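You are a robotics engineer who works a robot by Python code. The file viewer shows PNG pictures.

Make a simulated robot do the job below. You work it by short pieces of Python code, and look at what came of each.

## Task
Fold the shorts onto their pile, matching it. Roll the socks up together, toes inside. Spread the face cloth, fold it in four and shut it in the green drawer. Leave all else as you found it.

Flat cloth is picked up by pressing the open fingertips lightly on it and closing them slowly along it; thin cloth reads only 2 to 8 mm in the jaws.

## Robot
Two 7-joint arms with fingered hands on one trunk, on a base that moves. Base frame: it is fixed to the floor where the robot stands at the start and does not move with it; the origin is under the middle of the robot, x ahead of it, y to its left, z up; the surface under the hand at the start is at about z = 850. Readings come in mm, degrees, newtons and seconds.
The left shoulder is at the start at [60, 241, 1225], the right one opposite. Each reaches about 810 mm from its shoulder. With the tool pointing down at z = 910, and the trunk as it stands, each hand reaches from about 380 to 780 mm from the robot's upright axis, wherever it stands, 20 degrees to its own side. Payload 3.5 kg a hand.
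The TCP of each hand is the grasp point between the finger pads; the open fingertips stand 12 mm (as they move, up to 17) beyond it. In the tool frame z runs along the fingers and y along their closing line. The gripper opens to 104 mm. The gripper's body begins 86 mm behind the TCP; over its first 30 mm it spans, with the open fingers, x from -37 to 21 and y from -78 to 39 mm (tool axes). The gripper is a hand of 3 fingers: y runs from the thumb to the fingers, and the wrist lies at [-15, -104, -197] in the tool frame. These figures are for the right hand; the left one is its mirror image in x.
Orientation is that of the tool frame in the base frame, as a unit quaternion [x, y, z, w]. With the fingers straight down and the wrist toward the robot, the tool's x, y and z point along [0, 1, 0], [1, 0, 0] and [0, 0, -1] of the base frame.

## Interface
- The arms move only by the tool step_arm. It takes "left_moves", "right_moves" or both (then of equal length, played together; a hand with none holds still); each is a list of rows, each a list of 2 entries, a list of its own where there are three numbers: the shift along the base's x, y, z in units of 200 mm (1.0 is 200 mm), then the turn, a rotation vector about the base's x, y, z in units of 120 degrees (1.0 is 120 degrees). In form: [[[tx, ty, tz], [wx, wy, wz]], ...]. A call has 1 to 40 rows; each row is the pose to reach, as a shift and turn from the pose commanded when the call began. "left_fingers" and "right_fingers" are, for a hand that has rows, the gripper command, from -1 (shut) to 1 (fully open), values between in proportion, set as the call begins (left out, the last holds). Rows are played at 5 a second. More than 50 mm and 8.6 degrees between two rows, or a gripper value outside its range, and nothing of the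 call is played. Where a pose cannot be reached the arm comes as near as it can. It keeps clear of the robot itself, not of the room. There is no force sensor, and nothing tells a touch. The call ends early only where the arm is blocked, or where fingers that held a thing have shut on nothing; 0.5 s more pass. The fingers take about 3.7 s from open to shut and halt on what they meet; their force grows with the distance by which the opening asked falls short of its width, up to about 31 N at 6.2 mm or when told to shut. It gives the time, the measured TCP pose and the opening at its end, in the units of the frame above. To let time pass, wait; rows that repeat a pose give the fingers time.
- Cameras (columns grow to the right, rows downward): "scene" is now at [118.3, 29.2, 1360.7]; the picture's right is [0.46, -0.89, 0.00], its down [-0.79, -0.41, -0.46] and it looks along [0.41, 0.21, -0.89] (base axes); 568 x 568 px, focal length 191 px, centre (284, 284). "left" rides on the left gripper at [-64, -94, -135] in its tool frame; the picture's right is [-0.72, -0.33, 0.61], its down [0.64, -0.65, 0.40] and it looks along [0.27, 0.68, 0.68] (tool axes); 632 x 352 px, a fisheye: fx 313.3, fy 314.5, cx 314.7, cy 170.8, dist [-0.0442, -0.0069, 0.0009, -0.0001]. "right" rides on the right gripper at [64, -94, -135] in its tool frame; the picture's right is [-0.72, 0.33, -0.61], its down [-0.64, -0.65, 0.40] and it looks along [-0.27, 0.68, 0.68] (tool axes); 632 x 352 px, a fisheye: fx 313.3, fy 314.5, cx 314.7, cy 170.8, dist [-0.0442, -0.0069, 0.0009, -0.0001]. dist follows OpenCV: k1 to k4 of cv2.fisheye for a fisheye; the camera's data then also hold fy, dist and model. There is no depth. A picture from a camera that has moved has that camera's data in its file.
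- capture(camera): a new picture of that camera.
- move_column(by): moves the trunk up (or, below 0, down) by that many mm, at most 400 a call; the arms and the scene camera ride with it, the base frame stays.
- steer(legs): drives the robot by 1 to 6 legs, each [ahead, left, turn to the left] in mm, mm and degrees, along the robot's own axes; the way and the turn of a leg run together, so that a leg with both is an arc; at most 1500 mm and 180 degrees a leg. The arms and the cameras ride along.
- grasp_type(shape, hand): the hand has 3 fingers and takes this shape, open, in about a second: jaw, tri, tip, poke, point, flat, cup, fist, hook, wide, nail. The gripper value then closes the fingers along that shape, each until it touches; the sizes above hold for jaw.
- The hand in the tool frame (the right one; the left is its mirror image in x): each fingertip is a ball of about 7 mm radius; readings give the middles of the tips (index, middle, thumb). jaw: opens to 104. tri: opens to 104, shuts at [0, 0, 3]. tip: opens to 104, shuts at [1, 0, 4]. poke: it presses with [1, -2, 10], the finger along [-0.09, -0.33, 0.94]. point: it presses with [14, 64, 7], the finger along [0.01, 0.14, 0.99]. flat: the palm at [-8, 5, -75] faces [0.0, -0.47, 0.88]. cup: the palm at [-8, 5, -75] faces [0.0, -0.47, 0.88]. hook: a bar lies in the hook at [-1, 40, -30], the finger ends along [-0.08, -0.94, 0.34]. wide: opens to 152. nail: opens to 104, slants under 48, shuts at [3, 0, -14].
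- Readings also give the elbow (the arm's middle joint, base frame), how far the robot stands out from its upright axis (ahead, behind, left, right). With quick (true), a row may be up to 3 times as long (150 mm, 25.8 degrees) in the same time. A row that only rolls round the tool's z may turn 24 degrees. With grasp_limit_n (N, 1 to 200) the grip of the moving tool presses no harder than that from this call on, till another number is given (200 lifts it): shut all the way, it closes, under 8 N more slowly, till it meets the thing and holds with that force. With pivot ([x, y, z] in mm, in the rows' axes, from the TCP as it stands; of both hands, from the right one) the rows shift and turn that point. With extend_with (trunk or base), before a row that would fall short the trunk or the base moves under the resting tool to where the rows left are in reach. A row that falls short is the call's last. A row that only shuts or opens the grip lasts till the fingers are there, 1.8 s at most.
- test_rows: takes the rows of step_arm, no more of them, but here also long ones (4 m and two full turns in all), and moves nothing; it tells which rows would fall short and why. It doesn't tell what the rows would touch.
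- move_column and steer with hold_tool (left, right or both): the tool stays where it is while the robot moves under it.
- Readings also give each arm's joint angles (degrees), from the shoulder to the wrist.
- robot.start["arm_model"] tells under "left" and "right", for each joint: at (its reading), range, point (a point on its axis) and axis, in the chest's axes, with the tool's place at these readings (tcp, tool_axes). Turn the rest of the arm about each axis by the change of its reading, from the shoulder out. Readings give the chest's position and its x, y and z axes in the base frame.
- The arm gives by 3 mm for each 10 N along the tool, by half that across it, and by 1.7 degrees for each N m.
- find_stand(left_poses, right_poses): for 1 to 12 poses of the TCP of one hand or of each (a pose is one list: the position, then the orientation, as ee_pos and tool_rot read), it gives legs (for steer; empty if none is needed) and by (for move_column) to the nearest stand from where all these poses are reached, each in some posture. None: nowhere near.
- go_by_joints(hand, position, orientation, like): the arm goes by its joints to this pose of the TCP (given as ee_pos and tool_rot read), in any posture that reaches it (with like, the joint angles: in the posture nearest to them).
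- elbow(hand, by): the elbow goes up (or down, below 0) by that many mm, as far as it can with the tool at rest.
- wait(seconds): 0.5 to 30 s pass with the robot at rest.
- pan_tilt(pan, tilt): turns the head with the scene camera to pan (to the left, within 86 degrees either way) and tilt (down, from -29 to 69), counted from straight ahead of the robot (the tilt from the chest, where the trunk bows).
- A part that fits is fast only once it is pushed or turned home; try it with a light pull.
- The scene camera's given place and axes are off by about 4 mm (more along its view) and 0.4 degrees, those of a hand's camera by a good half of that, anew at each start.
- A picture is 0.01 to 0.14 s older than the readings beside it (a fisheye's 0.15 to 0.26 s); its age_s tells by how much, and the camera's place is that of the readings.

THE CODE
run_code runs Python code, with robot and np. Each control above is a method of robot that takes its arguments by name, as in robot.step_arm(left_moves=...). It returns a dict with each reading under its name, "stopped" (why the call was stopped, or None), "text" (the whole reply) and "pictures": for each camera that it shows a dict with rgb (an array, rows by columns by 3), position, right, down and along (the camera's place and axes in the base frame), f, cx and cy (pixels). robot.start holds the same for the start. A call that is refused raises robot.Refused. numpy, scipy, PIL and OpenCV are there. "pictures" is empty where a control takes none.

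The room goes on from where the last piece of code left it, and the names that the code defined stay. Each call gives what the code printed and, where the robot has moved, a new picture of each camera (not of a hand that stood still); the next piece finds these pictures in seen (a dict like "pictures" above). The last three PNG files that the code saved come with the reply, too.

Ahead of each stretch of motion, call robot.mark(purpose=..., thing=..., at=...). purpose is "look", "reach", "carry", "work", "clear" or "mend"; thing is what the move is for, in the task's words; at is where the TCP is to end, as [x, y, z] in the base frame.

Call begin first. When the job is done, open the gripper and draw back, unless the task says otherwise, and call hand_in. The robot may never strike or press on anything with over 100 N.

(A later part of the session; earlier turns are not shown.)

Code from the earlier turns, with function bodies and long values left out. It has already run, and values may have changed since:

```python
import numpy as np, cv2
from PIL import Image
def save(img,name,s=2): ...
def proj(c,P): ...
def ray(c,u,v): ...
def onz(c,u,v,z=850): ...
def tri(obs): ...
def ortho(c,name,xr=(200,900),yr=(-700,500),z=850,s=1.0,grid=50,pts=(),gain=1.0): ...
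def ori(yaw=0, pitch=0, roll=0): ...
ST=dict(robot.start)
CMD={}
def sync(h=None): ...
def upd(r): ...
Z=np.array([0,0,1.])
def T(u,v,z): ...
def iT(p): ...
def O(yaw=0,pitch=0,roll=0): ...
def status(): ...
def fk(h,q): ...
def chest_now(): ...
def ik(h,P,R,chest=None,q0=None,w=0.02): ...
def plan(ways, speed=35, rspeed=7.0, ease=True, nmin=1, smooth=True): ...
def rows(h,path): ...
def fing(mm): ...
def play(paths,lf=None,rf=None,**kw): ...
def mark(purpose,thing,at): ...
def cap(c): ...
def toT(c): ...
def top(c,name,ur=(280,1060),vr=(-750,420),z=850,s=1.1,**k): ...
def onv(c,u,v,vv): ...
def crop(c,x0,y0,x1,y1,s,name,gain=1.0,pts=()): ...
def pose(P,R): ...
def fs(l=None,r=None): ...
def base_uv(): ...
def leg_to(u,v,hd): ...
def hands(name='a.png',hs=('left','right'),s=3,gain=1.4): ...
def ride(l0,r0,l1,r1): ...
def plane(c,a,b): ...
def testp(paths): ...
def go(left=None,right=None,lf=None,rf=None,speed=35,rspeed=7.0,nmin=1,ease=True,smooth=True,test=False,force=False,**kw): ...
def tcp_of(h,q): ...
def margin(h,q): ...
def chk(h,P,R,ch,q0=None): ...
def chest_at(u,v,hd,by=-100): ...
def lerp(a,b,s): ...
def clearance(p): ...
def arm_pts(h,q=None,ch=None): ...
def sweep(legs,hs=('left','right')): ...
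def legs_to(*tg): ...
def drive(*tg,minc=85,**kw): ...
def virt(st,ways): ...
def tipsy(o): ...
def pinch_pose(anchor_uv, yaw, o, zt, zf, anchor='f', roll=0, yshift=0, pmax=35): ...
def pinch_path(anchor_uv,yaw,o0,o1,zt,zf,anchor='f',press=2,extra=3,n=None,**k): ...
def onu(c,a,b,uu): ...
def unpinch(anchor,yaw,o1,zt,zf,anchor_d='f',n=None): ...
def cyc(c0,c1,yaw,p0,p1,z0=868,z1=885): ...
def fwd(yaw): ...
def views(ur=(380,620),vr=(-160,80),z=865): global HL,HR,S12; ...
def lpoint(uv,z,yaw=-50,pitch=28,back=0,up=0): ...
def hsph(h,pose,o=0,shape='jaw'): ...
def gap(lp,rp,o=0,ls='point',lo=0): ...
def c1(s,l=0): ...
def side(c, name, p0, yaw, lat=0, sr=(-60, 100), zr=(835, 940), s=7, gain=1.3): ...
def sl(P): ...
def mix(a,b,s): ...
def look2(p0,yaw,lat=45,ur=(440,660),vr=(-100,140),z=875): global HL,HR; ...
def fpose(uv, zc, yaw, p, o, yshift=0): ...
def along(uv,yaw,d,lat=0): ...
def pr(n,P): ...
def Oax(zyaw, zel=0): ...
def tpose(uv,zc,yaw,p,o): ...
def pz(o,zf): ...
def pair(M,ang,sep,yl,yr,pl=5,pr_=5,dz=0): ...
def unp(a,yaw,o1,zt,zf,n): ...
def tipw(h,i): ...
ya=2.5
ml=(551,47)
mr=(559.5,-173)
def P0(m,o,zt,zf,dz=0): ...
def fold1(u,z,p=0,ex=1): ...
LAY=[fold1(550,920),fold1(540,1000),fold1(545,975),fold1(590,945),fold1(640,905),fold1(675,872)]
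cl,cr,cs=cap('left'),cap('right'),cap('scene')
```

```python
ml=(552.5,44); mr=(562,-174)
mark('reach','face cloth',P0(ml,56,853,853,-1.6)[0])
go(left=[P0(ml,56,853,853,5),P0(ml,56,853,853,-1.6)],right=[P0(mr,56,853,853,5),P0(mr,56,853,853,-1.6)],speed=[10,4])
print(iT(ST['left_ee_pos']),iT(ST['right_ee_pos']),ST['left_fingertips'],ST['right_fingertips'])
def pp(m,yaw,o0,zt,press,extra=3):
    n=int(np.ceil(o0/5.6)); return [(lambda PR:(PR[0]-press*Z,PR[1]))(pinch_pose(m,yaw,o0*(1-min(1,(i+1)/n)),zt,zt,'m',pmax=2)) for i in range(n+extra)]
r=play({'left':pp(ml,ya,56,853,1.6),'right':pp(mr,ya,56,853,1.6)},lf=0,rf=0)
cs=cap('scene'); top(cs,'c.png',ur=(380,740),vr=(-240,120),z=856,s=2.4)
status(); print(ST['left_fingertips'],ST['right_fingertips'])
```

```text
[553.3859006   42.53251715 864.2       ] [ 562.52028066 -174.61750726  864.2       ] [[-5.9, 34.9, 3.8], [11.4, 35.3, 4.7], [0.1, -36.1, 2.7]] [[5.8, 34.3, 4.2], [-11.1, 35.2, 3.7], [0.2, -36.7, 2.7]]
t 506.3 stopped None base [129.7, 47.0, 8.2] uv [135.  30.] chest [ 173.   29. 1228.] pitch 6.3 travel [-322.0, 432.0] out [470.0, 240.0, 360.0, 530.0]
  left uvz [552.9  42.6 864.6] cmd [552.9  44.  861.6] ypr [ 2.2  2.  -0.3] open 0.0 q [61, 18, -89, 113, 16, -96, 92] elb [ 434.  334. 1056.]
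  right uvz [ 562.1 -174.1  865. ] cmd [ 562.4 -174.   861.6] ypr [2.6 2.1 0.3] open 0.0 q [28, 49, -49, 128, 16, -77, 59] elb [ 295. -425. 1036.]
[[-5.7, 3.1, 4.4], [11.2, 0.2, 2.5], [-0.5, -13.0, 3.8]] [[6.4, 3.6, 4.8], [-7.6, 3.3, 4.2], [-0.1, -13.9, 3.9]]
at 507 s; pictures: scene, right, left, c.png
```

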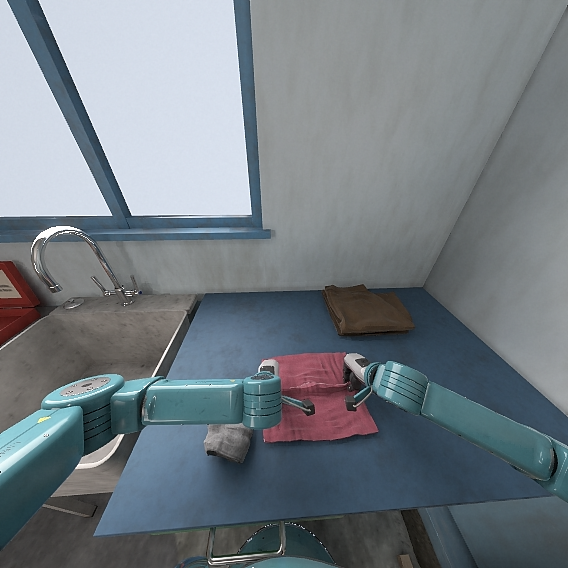

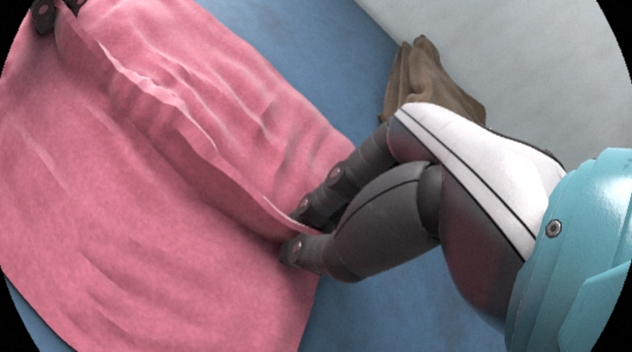

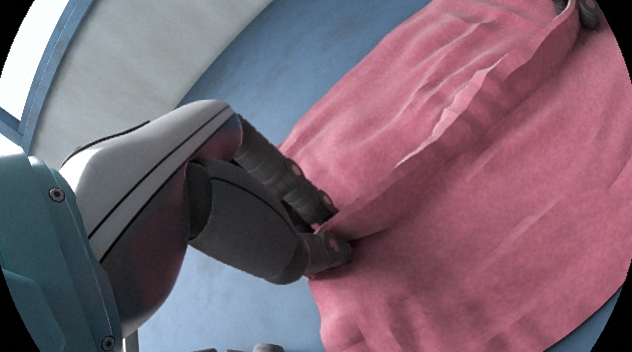

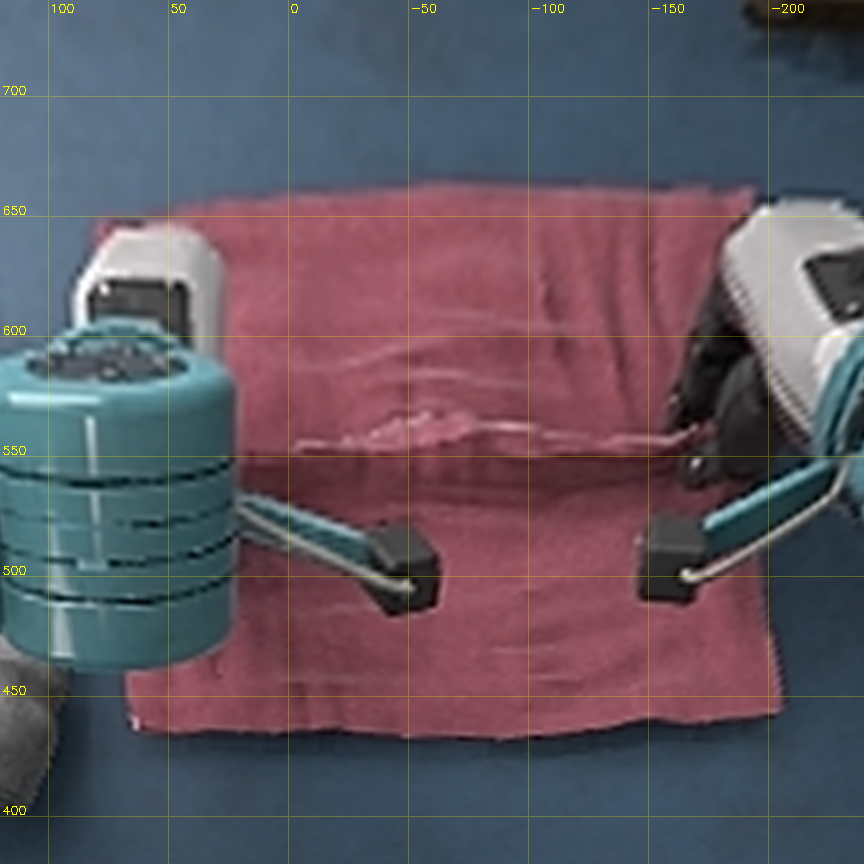

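```python
def fold1(u,z,p=0,ex=1.5): return (T(u-4.75,44+ex,z),O(ya,p)),(T(u+4.75,-174-ex,z),O(ya,p))
Wy=[fold1(557,900,1),fold1(552,960),fold1(548,1000)]
go(left=[w[0] for w in Wy],right=[w[1] for w in Wy],speed=20,test=True)
mark('work','face cloth',Wy[-1][0][0])
go(left=[w[0] for w in Wy],right=[w[1] for w in Wy],speed=20)
cl,cr,cs=cap('left'),cap('right'),cap('scene')
side(cs,'a.png',(543,-65),92.5,sr=(-170,170),zr=(835,1040),s=3.2,gain=1.3)
status(); print(ST['left_fingertips'],ST['right_fingertips'])
```

```text
8 rows; every row is in reach
t 508.6 stopped None base [129.7, 47.0, 8.2] uv [135.  30.] chest [ 174.   28. 1228.] pitch 6.3 travel [-322.0, 432.0] out [460.0, 240.0, 360.0, 530.0]
  left uvz [543.   45.1 999.2] cmd [ 543.3   45.5 1000. ] ypr [ 2.5 -0.2  0.1] open 0.0 q [80, 16, -82, 123, 42, -109, 97] elb [ 479.  328. 1148.]
  right uvz [ 552.1 -175.8 1000.3] cmd [ 552.8 -175.5 1000. ] ypr [2.6 0.  0.2] open 0.0 q [46, 49, -40, 140, 39, -100, 58] elb [ 347. -428. 1077.]
[[-5.7, 3.1, 4.4], [11.2, 0.2, 2.5], [-0.5, -13.0, 3.8]] [[7.1, 3.4, 3.4], [-10.7, 3.3, 4.1], [-0.4, -13.4, 4.4]]
at 510 s; pictures: scene, right, left, a.png
```

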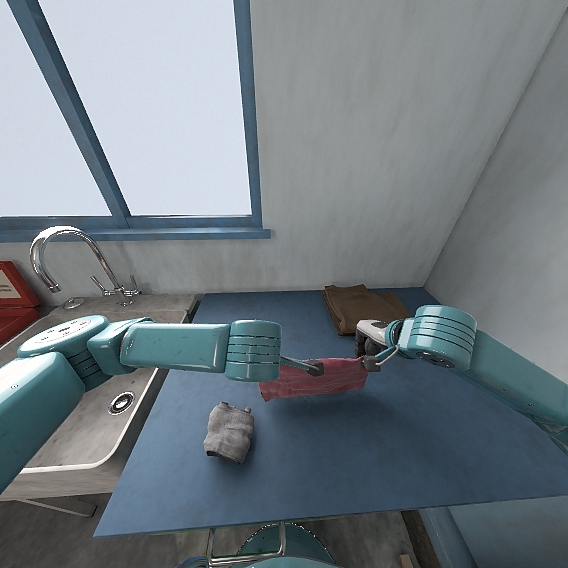

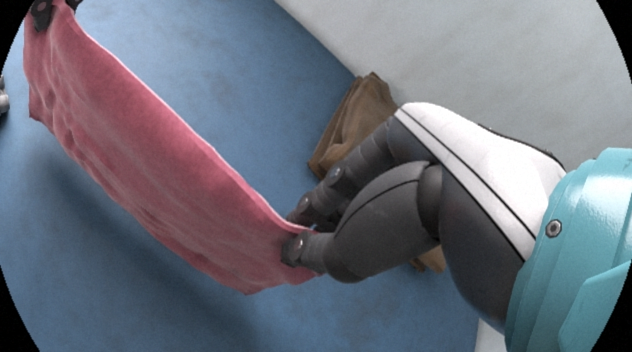

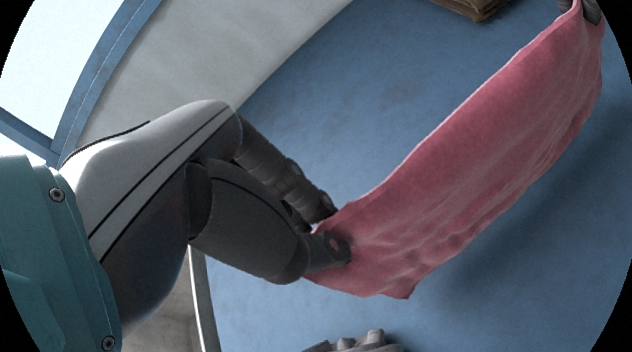

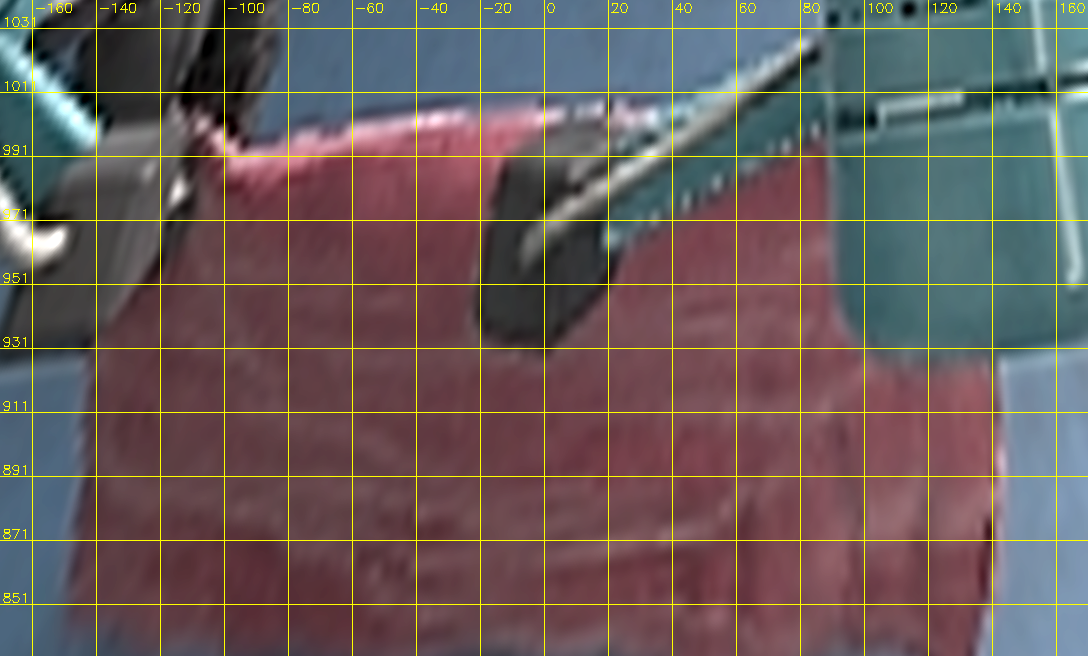

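```python
for n,o in dict(D=[(cl,408,299),(cr,29,117),(cs,265,401)],A=[(cr,246,294),(cs,364.5,388)]).items():
    P,e=tri(o); print(n,iT(P).round(1),np.round(e,1))
crop(cs,245,340,385,420,7,'a.png',gain=1.4)
```

```text
D [518.   61.8 867. ] [2.4 1.3 1.3]
A [ 568.1 -232.6  806. ] [1.8 1.8]
at 510 s; pictures: a.png
```

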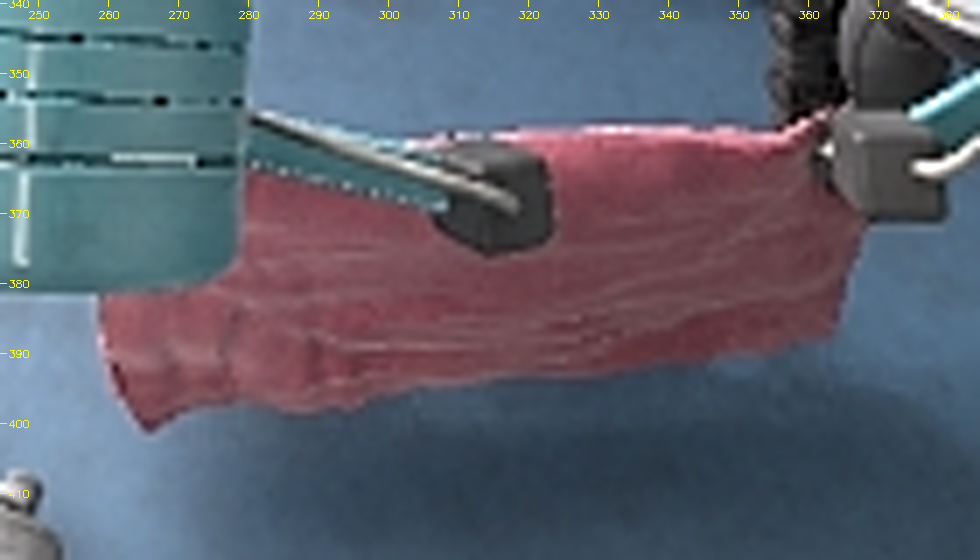

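```python
Wy=[fold1(562,986),fold1(602,969,-3),fold1(642,940,-6),fold1(672,903,-9),fold1(686,874,-10)]
go(left=[w[0] for w in Wy],right=[w[1] for w in Wy],speed=18,test=True)
mark('work','face cloth',Wy[-1][0][0])
go(left=[w[0] for w in Wy],right=[w[1] for w in Wy],speed=18)
cl,cr,cs=cap('left'),cap('right'),cap('scene')
top(cs,'c.png',ur=(460,760),vr=(-240,120),z=860,s=2.6)
status(); print(ST['left_fingertips'],ST['right_fingertips'])
```

```text
13 rows; every row is in reach
t 512.9 stopped None base [129.7, 47.0, 8.2] uv [135.  30.] chest [ 175.   28. 1228.] pitch 6.3 travel [-322.0, 432.0] out [610.0, 240.0, 330.0, 460.0]
  left uvz [681.4  45.2 872.9] cmd [681.2  45.5 874. ] ypr [ 2.6 -9.8  0.3] open 0.0 q [75, 11, -86, 77, 43, -76, 73] elb [ 474.  298. 1117.]
  right uvz [ 690.7 -176.3  873.8] cmd [ 690.7 -175.5  874. ] ypr [  2.7 -10.2  -0.2] open 0.0 q [51, 32, -48, 90, 36, -80, 37] elb [ 397. -355. 1050.]
[[-5.7, 3.1, 4.4], [11.2, 0.2, 2.5], [-0.1, -13.9, 3.3]] [[7.1, 3.4, 3.4], [-10.7, 3.3, 4.1], [-0.4, -13.4, 4.4]]
at 513 s; pictures: scene, right, left, c.png
```

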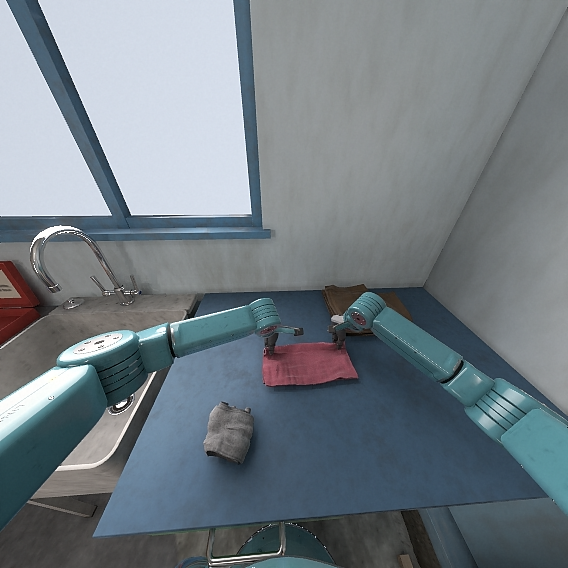

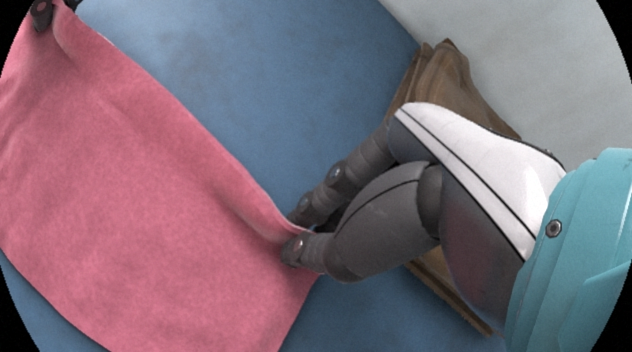

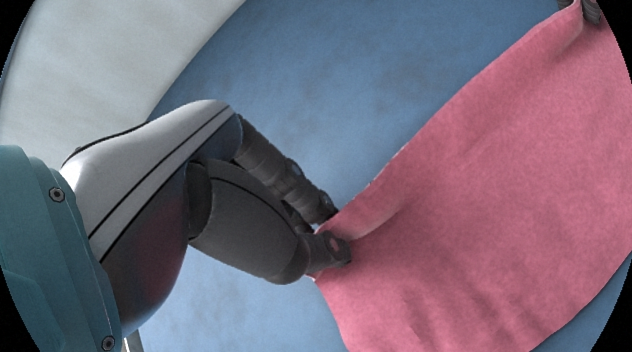

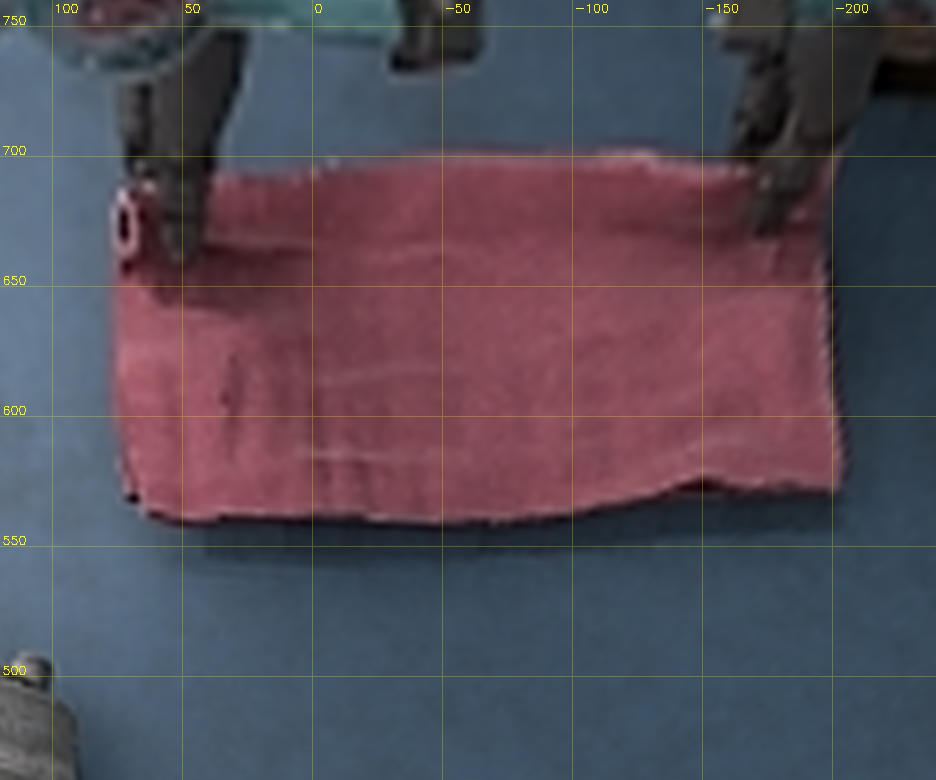

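```python
crop(cs,250,330,370,400,8,'a.png',gain=1.5)
top(cl,'b.png',ur=(520,740),vr=(-220,100),z=862,s=3)
top(cr,'c.png',ur=(520,740),vr=(-220,100),z=862,s=3)
```

```text
at 513 s; pictures: a.png, b.png, c.png
```

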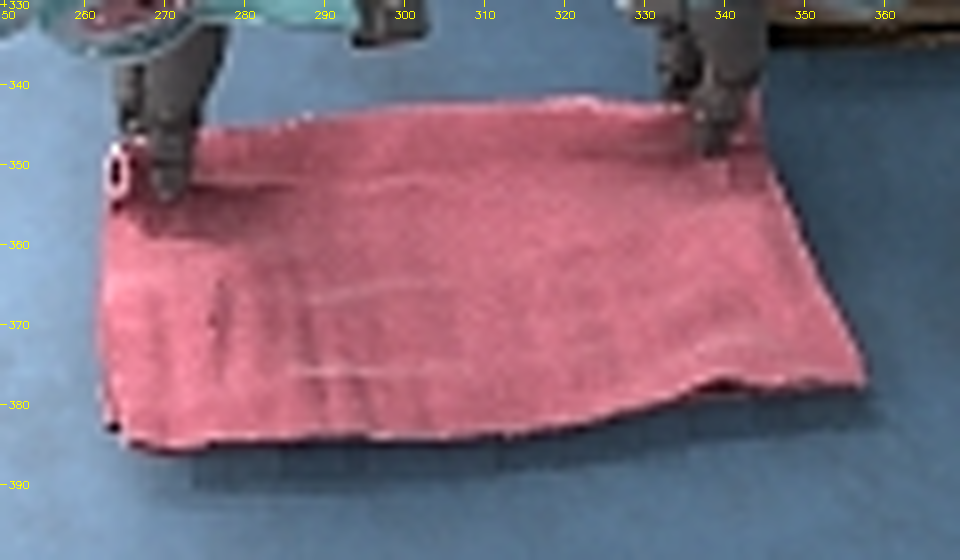

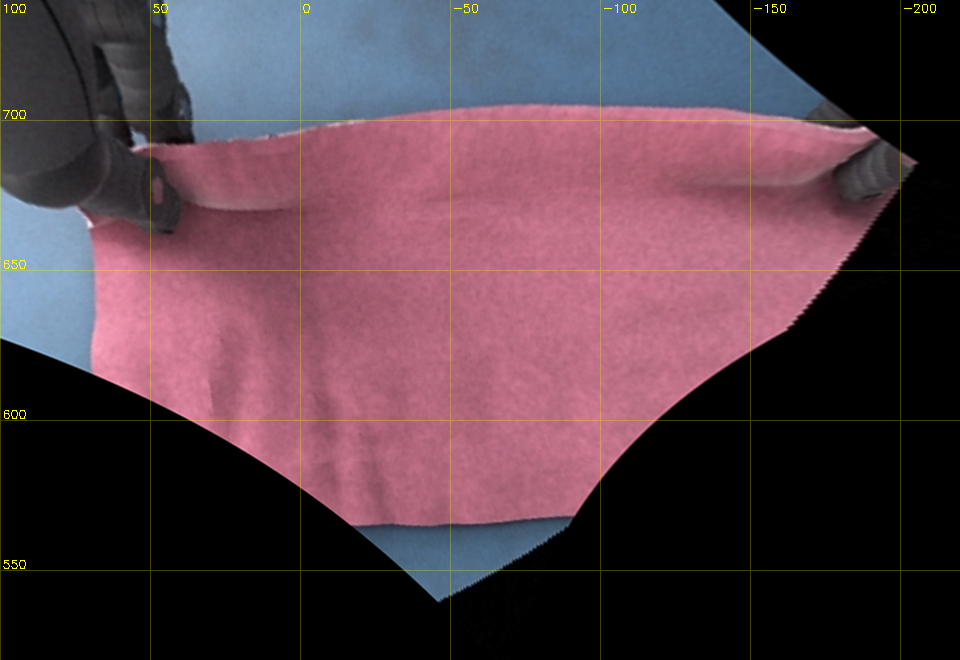

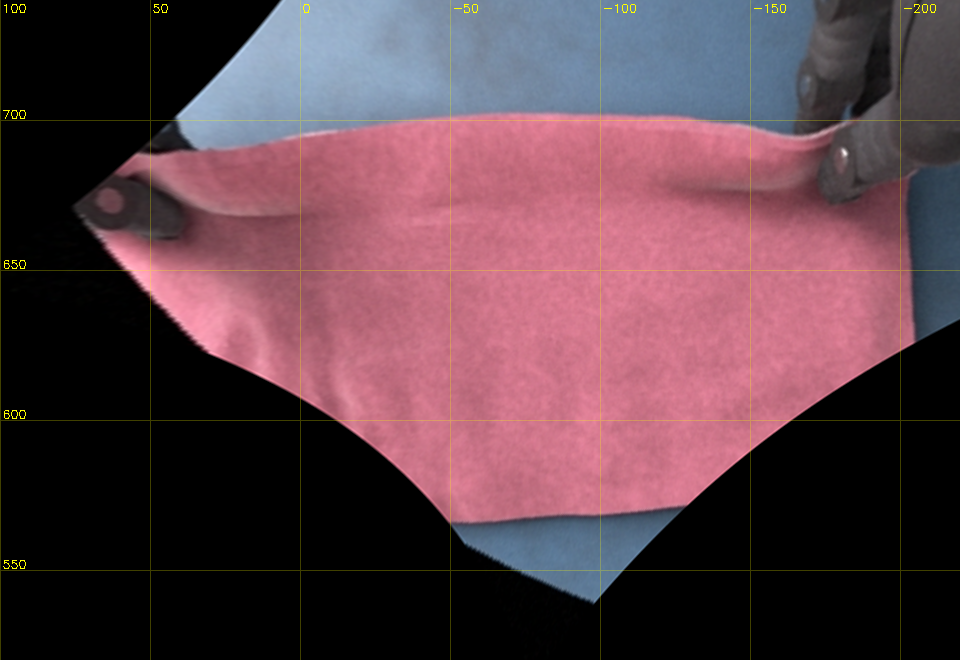

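```python
def rel(h,o1,n,rise=0):
    P,R=CMD[h]; y=R.apply([0,1,0]); return [(P-y*o1/2*min(1,(i+1)/n)*0.6+rise*Z*(i+1)/n,R) for i in range(n)]
pl_=rel('left',34,6,3); pr2=rel('right',34,6,3)
L2=[(pl_[-1][0]+25*Z,O(ya,-8)),(T(630,120,950),O(-12,0)),(T(580,215,985),O(-25,5))]
R2=[(pr2[-1][0]+25*Z,O(ya,-8)),(T(665,-140,935),O(45,-2)),(T(634,-66,925),O(92,1))]
go(left=[pl_[-1]]+L2,right=[pr2[-1]]+R2,test=True)
print([round(gap(a,b,60,'jaw',60)) for a,b in zip(L2,R2)])
mark('clear','face cloth',pr2[-1][0])
r=play({'left':pl_,'right':pr2},lf=34,rf=34)
mark('reach','face cloth',R2[-1][0])
go(left=L2,right=R2,speed=[12,28,28],lf=60,rf=66)
cl,cr,cs=cap('left'),cap('right'),cap('scene')
top(cs,'c.png',ur=(460,760),vr=(-240,120),z=860,s=2.6)
top(cr,'b.png',ur=(460,760),vr=(-240,120),z=860,s=2.6)
status()
```

```text
16 rows; every row is in reach
[33, 177, 194]
t 518.7 stopped None base [129.7, 47.0, 8.2] uv [135.  30.] chest [ 174.   28. 1229.] pitch 6.3 travel [-322.0, 432.0] out [570.0, 240.0, 560.0, 440.0]
  left uvz [580.3 214.2 984.8] cmd [580. 215. 985.] ypr [-25.3   5.2  -0. ] open 58.9 q [79, 63, -83, 132, 47, -60, 52] elb [ 346.  526. 1182.]
  right uvz [633.4 -66.1 924.7] cmd [634. -66. 925.] ypr [92.3  1.   0.1] open 66.9 q [59, 28, -51, 84, 84, -79, -52] elb [ 427. -334. 1074.]
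at 519 s; pictures: scene, right, left, c.png, b.png
```

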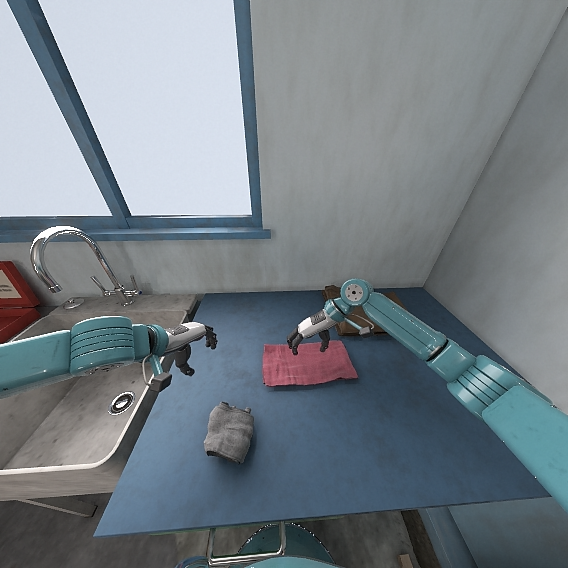

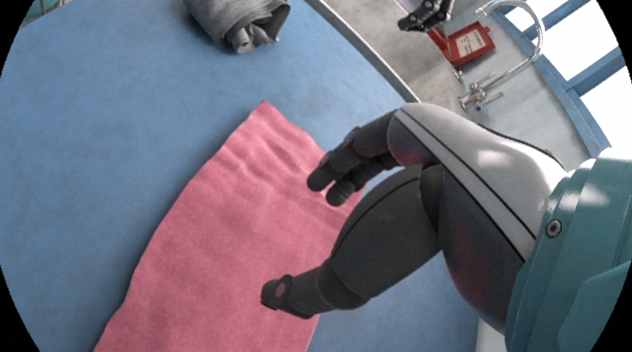

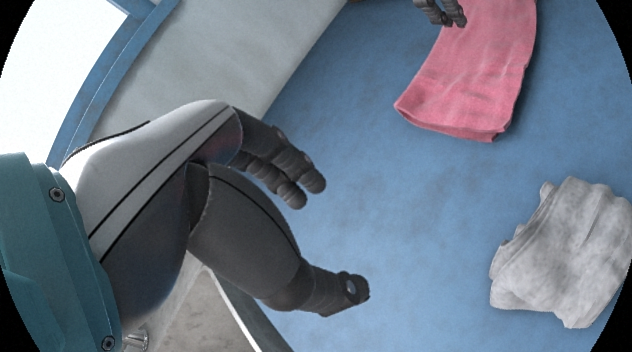

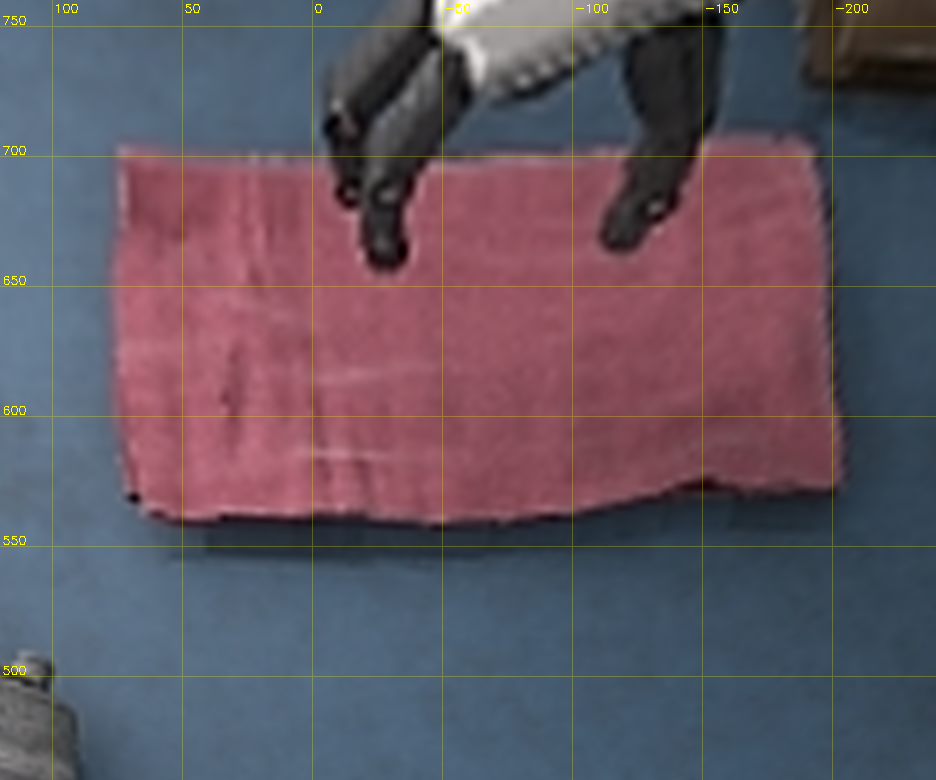

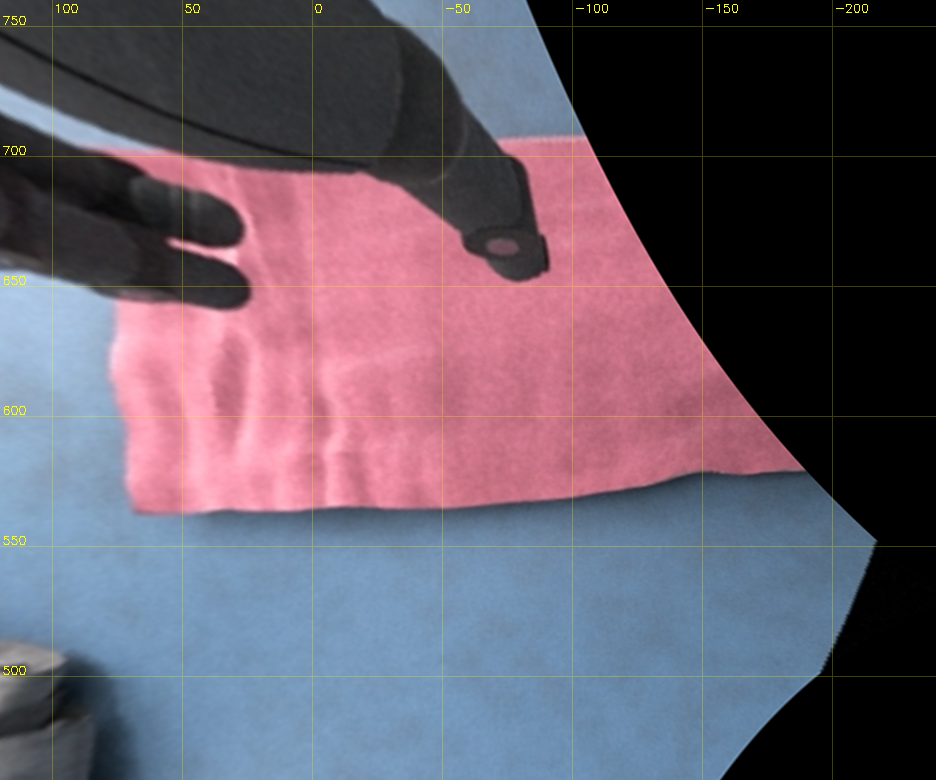

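```python
crop(cl,385,60,545,160,7,'a.png',gain=1.1)
side(cl,'b.png',(635,72),0,sr=(-90,90),zr=(835,890),s=6,gain=1.1)
for n,o in dict(D=[(cl,497,137),(cr,264,101),(cs,265.5,385)],S=[(cl,394,106),(cs,262.5,344.5)]).items():
    P,e=tri(o); print(n,iT(P).round(1),np.round(e,1))
```

```text
D [565.4  64.6 862.1] [4.7 1.3 3.7]
S [676.5  75.7 893.9] [2.4 2.4]
at 519 s; pictures: a.png, b.png
```

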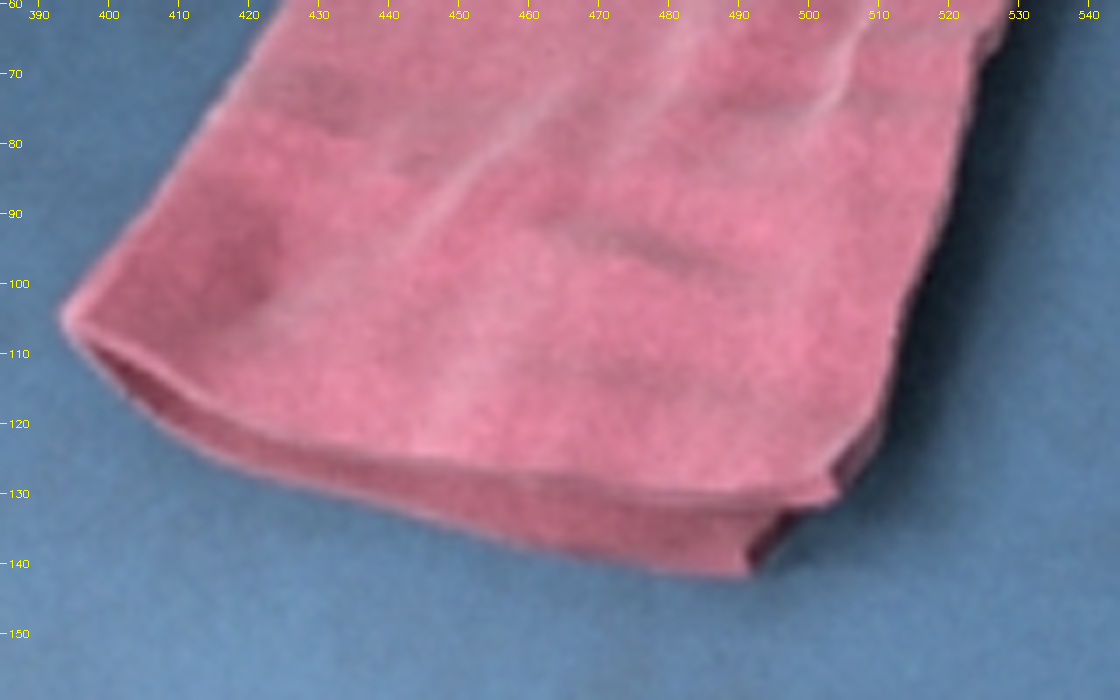

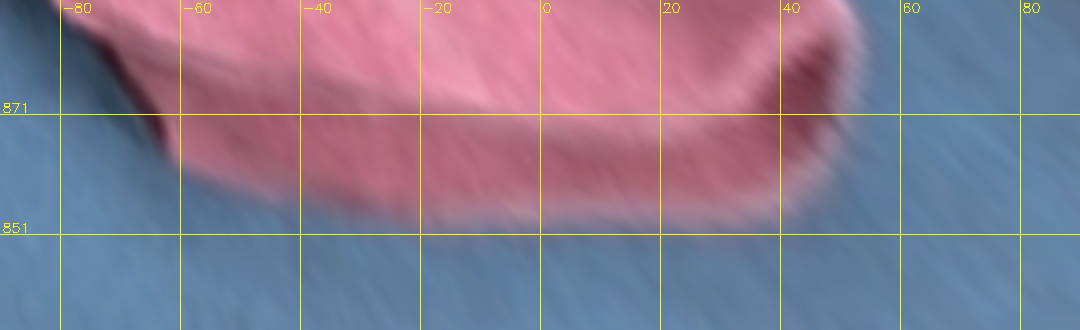

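```python
yb=92.5; m2=(640,-58)
def Q0(o,zt,dz=0):
    P,R=pinch_pose(m2,yb,o,zt,zt,'m'); return P+dz*Z,R
mark('reach','face cloth',Q0(66,855.5,-1.6)[0])
go(right=[Q0(66,855.5,8),Q0(66,855.5,-1.6)],speed=[16,4])
print(iT(ST['right_ee_pos']),iT(CMD['right'][0]),ST['right_fingertips'])
r=play({'right':pp(m2,yb,66,855.5,1.6)},rf=0)
cl,cr,cs=cap('left'),cap('right'),cap('scene')
top(cs,'c.png',ur=(460,760),vr=(-240,120),z=860,s=2.6)
crop(cl,385,0,565,160,6,'a.png',gain=1.1)
status(); print(ST['right_fingertips'])
```

```text
[640.05263696 -57.63672368 867.        ] [639.98048252 -57.55297621 864.40710547] [[5.6, 40.8, 3.9], [-10.9, 39.4, 3.4], [0.3, -41.1, 2.8]]
t 523.7 stopped None base [129.7, 46.9, 8.2] uv [135.  30.] chest [ 174.   28. 1229.] pitch 6.3 travel [-322.0, 432.0] out [570.0, 240.0, 560.0, 420.0]
  left uvz [579.8 214.1 984.5] cmd [580. 215. 985.] ypr [-25.3   5.2  -0. ] open 58.9 q [79, 63, -83, 132, 47, -60, 52] elb [ 346.  526. 1182.]
  right uvz [640.5 -58.1 867.3] cmd [640.  -57.6 864.1] ypr [92.7  2.  -0.3] open 1.3 q [55, 24, -52, 75, 83, -74, -60] elb [ 421. -316. 1054.]
[[6.0, 2.3, 4.2], [-8.8, 4.4, 3.6], [0.2, -16.8, 2.9]]
at 524 s; pictures: scene, right, c.png, a.png
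```

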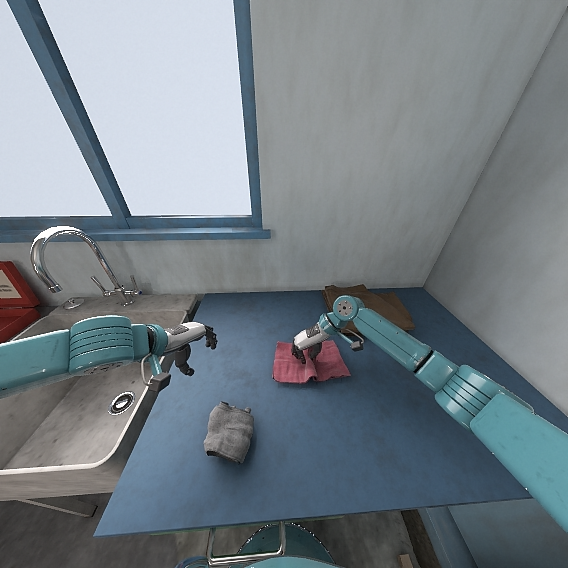

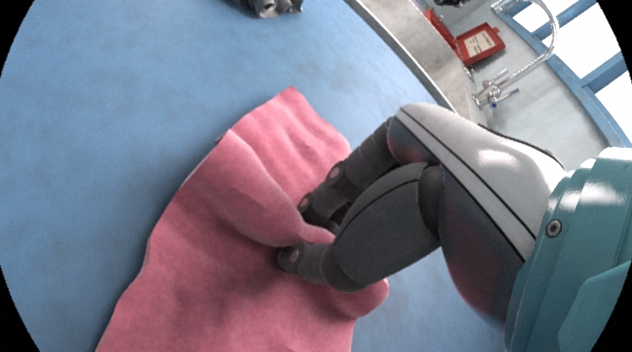

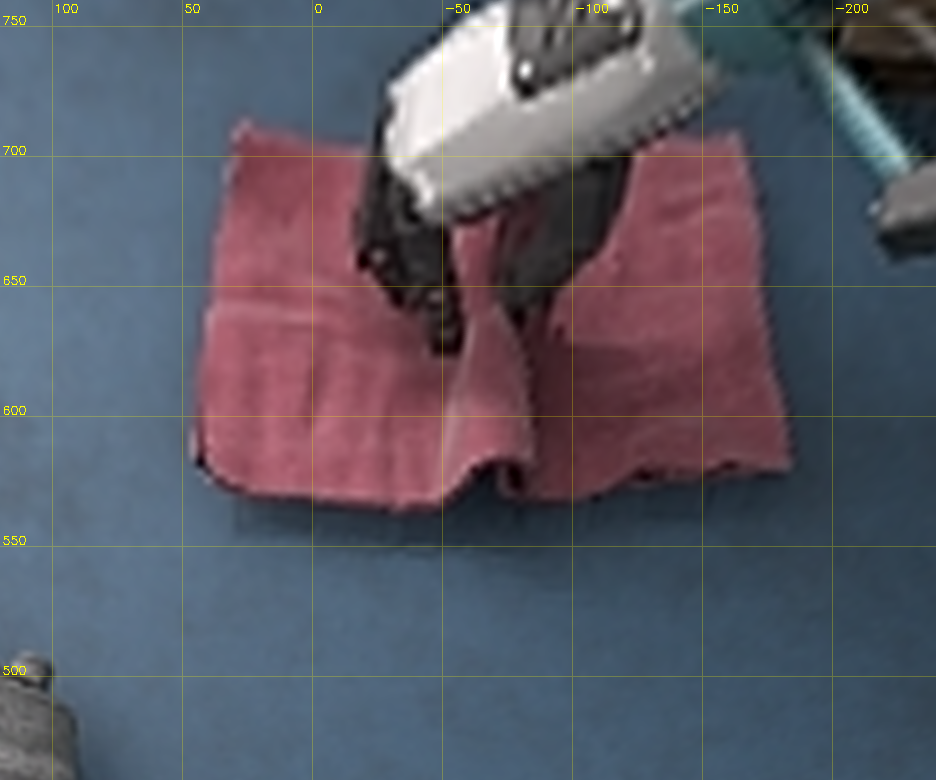

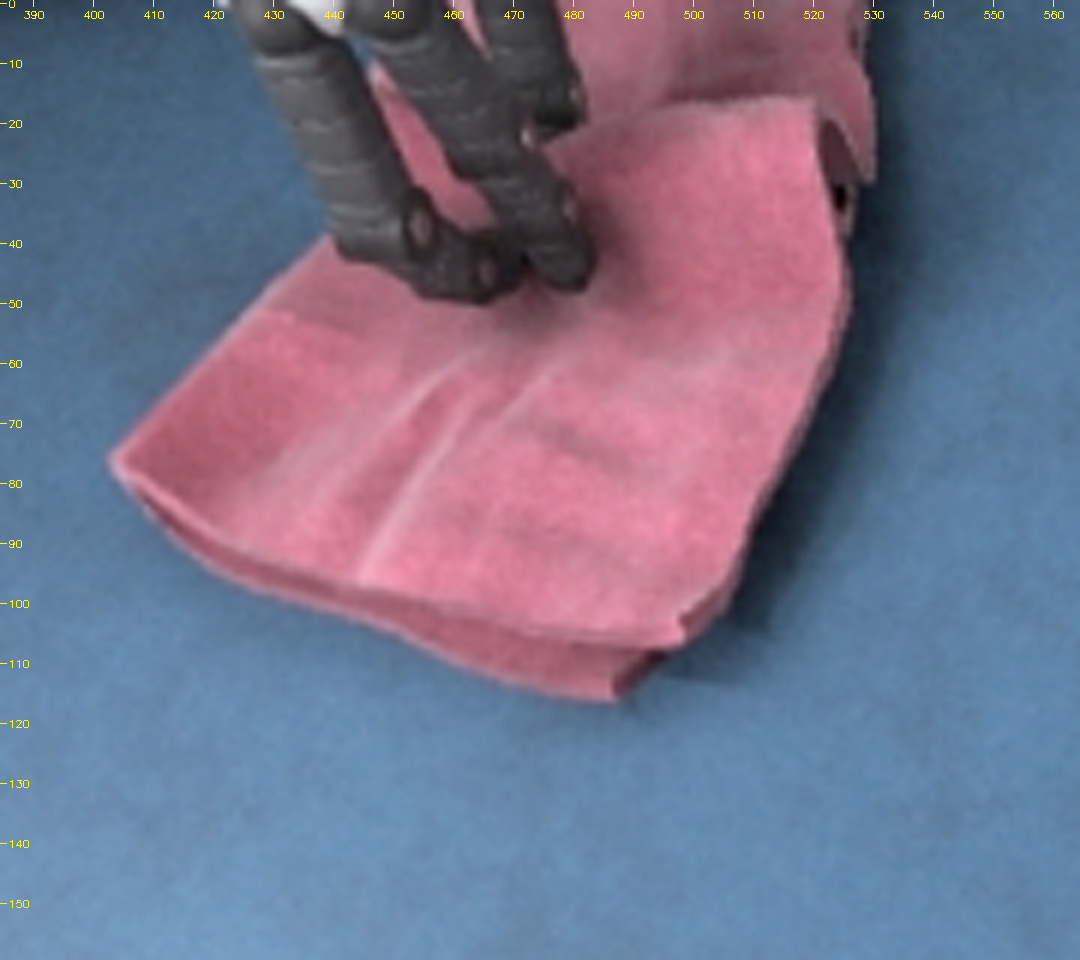

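```python
Wy=[(T(638,-57,905),O(yb,2)),(T(615,-50,965),O(yb,2)),(T(585,-42,1005),O(yb,2))]
mark('work','face cloth',Wy[-1][0])
go(right=Wy,speed=[14,20,20])
cl,cr,cs=cap('left'),cap('right'),cap('scene')
crop(cs,265,330,355,410,9,'a.png',gain=1.4)
status(); print(ST['right_fingertips'])
Image.fromarray(cv2.resize(cl['rgb'][0:200,330:632],None,fx=3.5,fy=3.5,interpolation=cv2.INTER_CUBIC)).save('b.png')
```

```text
t 526.3 stopped None base [129.7, 47.0, 8.2] uv [135.  30.] chest [ 175.   28. 1228.] pitch 6.4 travel [-322.0, 432.0] out [520.0, 240.0, 560.0, 450.0]
  left uvz [580.1 214.1 984.3] cmd [580. 215. 985.] ypr [-25.3   5.2  -0. ] open 58.9 q [79, 64, -83, 132, 47, -60, 52] elb [ 346.  527. 1181.]
  right uvz [ 584.9  -43.2 1004.8] cmd [ 585.  -42. 1005.] ypr [92.6  2.1  0.2] open 0.0 q [63, 31, -49, 101, 87, -83, -35] elb [ 432. -346. 1093.]
[[7.8, 1.9, 3.6], [-9.3, 4.1, 4.7], [-0.7, -15.7, 3.3]]
at 528 s; pictures: scene, right, a.png, b.png
```

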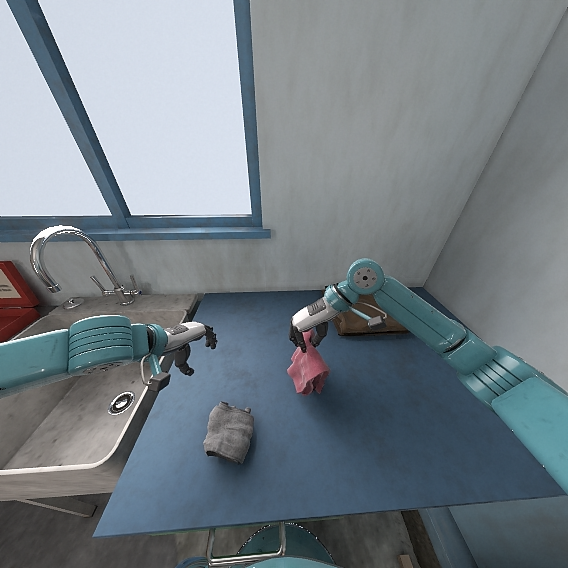

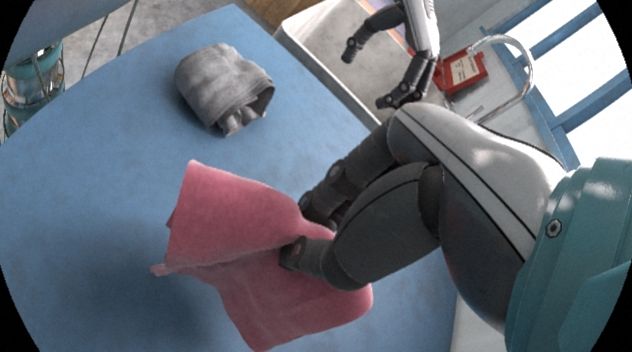

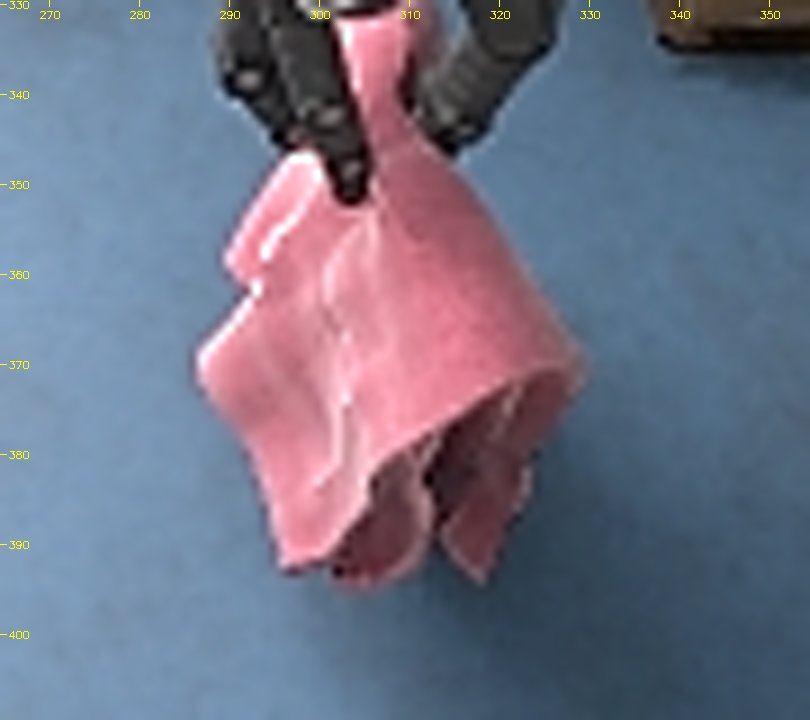

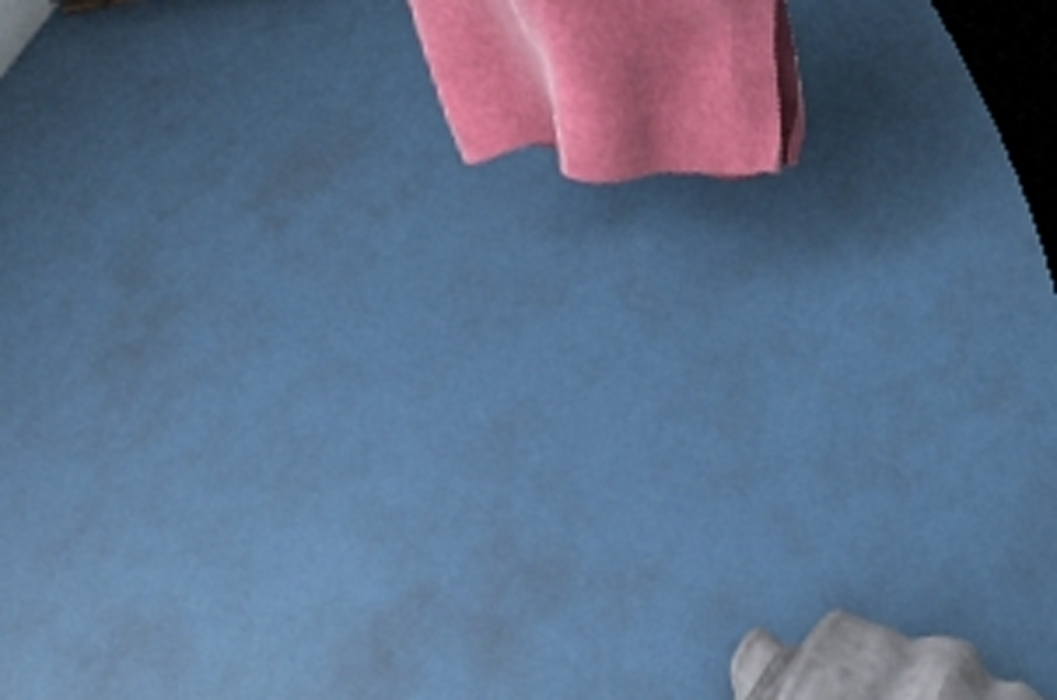

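```python
Wy=[(T(585,-58,988),O(yb,5)),(T(587,-105,970),O(yb,11)),(T(589,-155,940),O(yb,18)),(T(590,-195,905),O(yb,25)),(T(591,-218,877),O(yb,30))]
go(right=Wy,test=True)
mark('work','face cloth',Wy[-1][0])
go(right=Wy,speed=18)
cl,cr,cs=cap('left'),cap('right'),cap('scene')
top(cs,'c.png',ur=(460,720),vr=(-300,0),z=865,s=3.2)
status(); print(ST['right_fingertips'])
```

```text
8 rows; every row is in reach
t 532.0 stopped None base [129.7, 47.0, 8.2] uv [135.  30.] chest [ 174.   28. 1228.] pitch 6.3 travel [-322.0, 432.0] out [520.0, 240.0, 560.0, 510.0]
  left uvz [579.9 214.1 984.4] cmd [580. 215. 985.] ypr [-25.3   5.2  -0. ] open 58.9 q [79, 64, -83, 132, 47, -60, 52] elb [ 346.  527. 1181.]
  right uvz [ 590.1 -218.6  877.6] cmd [ 591. -218.  877.] ypr [92.4 30.2  0.2] open 0.0 q [37, 42, -29, 67, 116, -87, -94] elb [ 337. -404. 1039.]
[[7.0, 3.4, 4.5], [-12.0, 4.9, 5.4], [-0.4, -14.8, 2.9]]
at 532 s; pictures: scene, right, c.png
```

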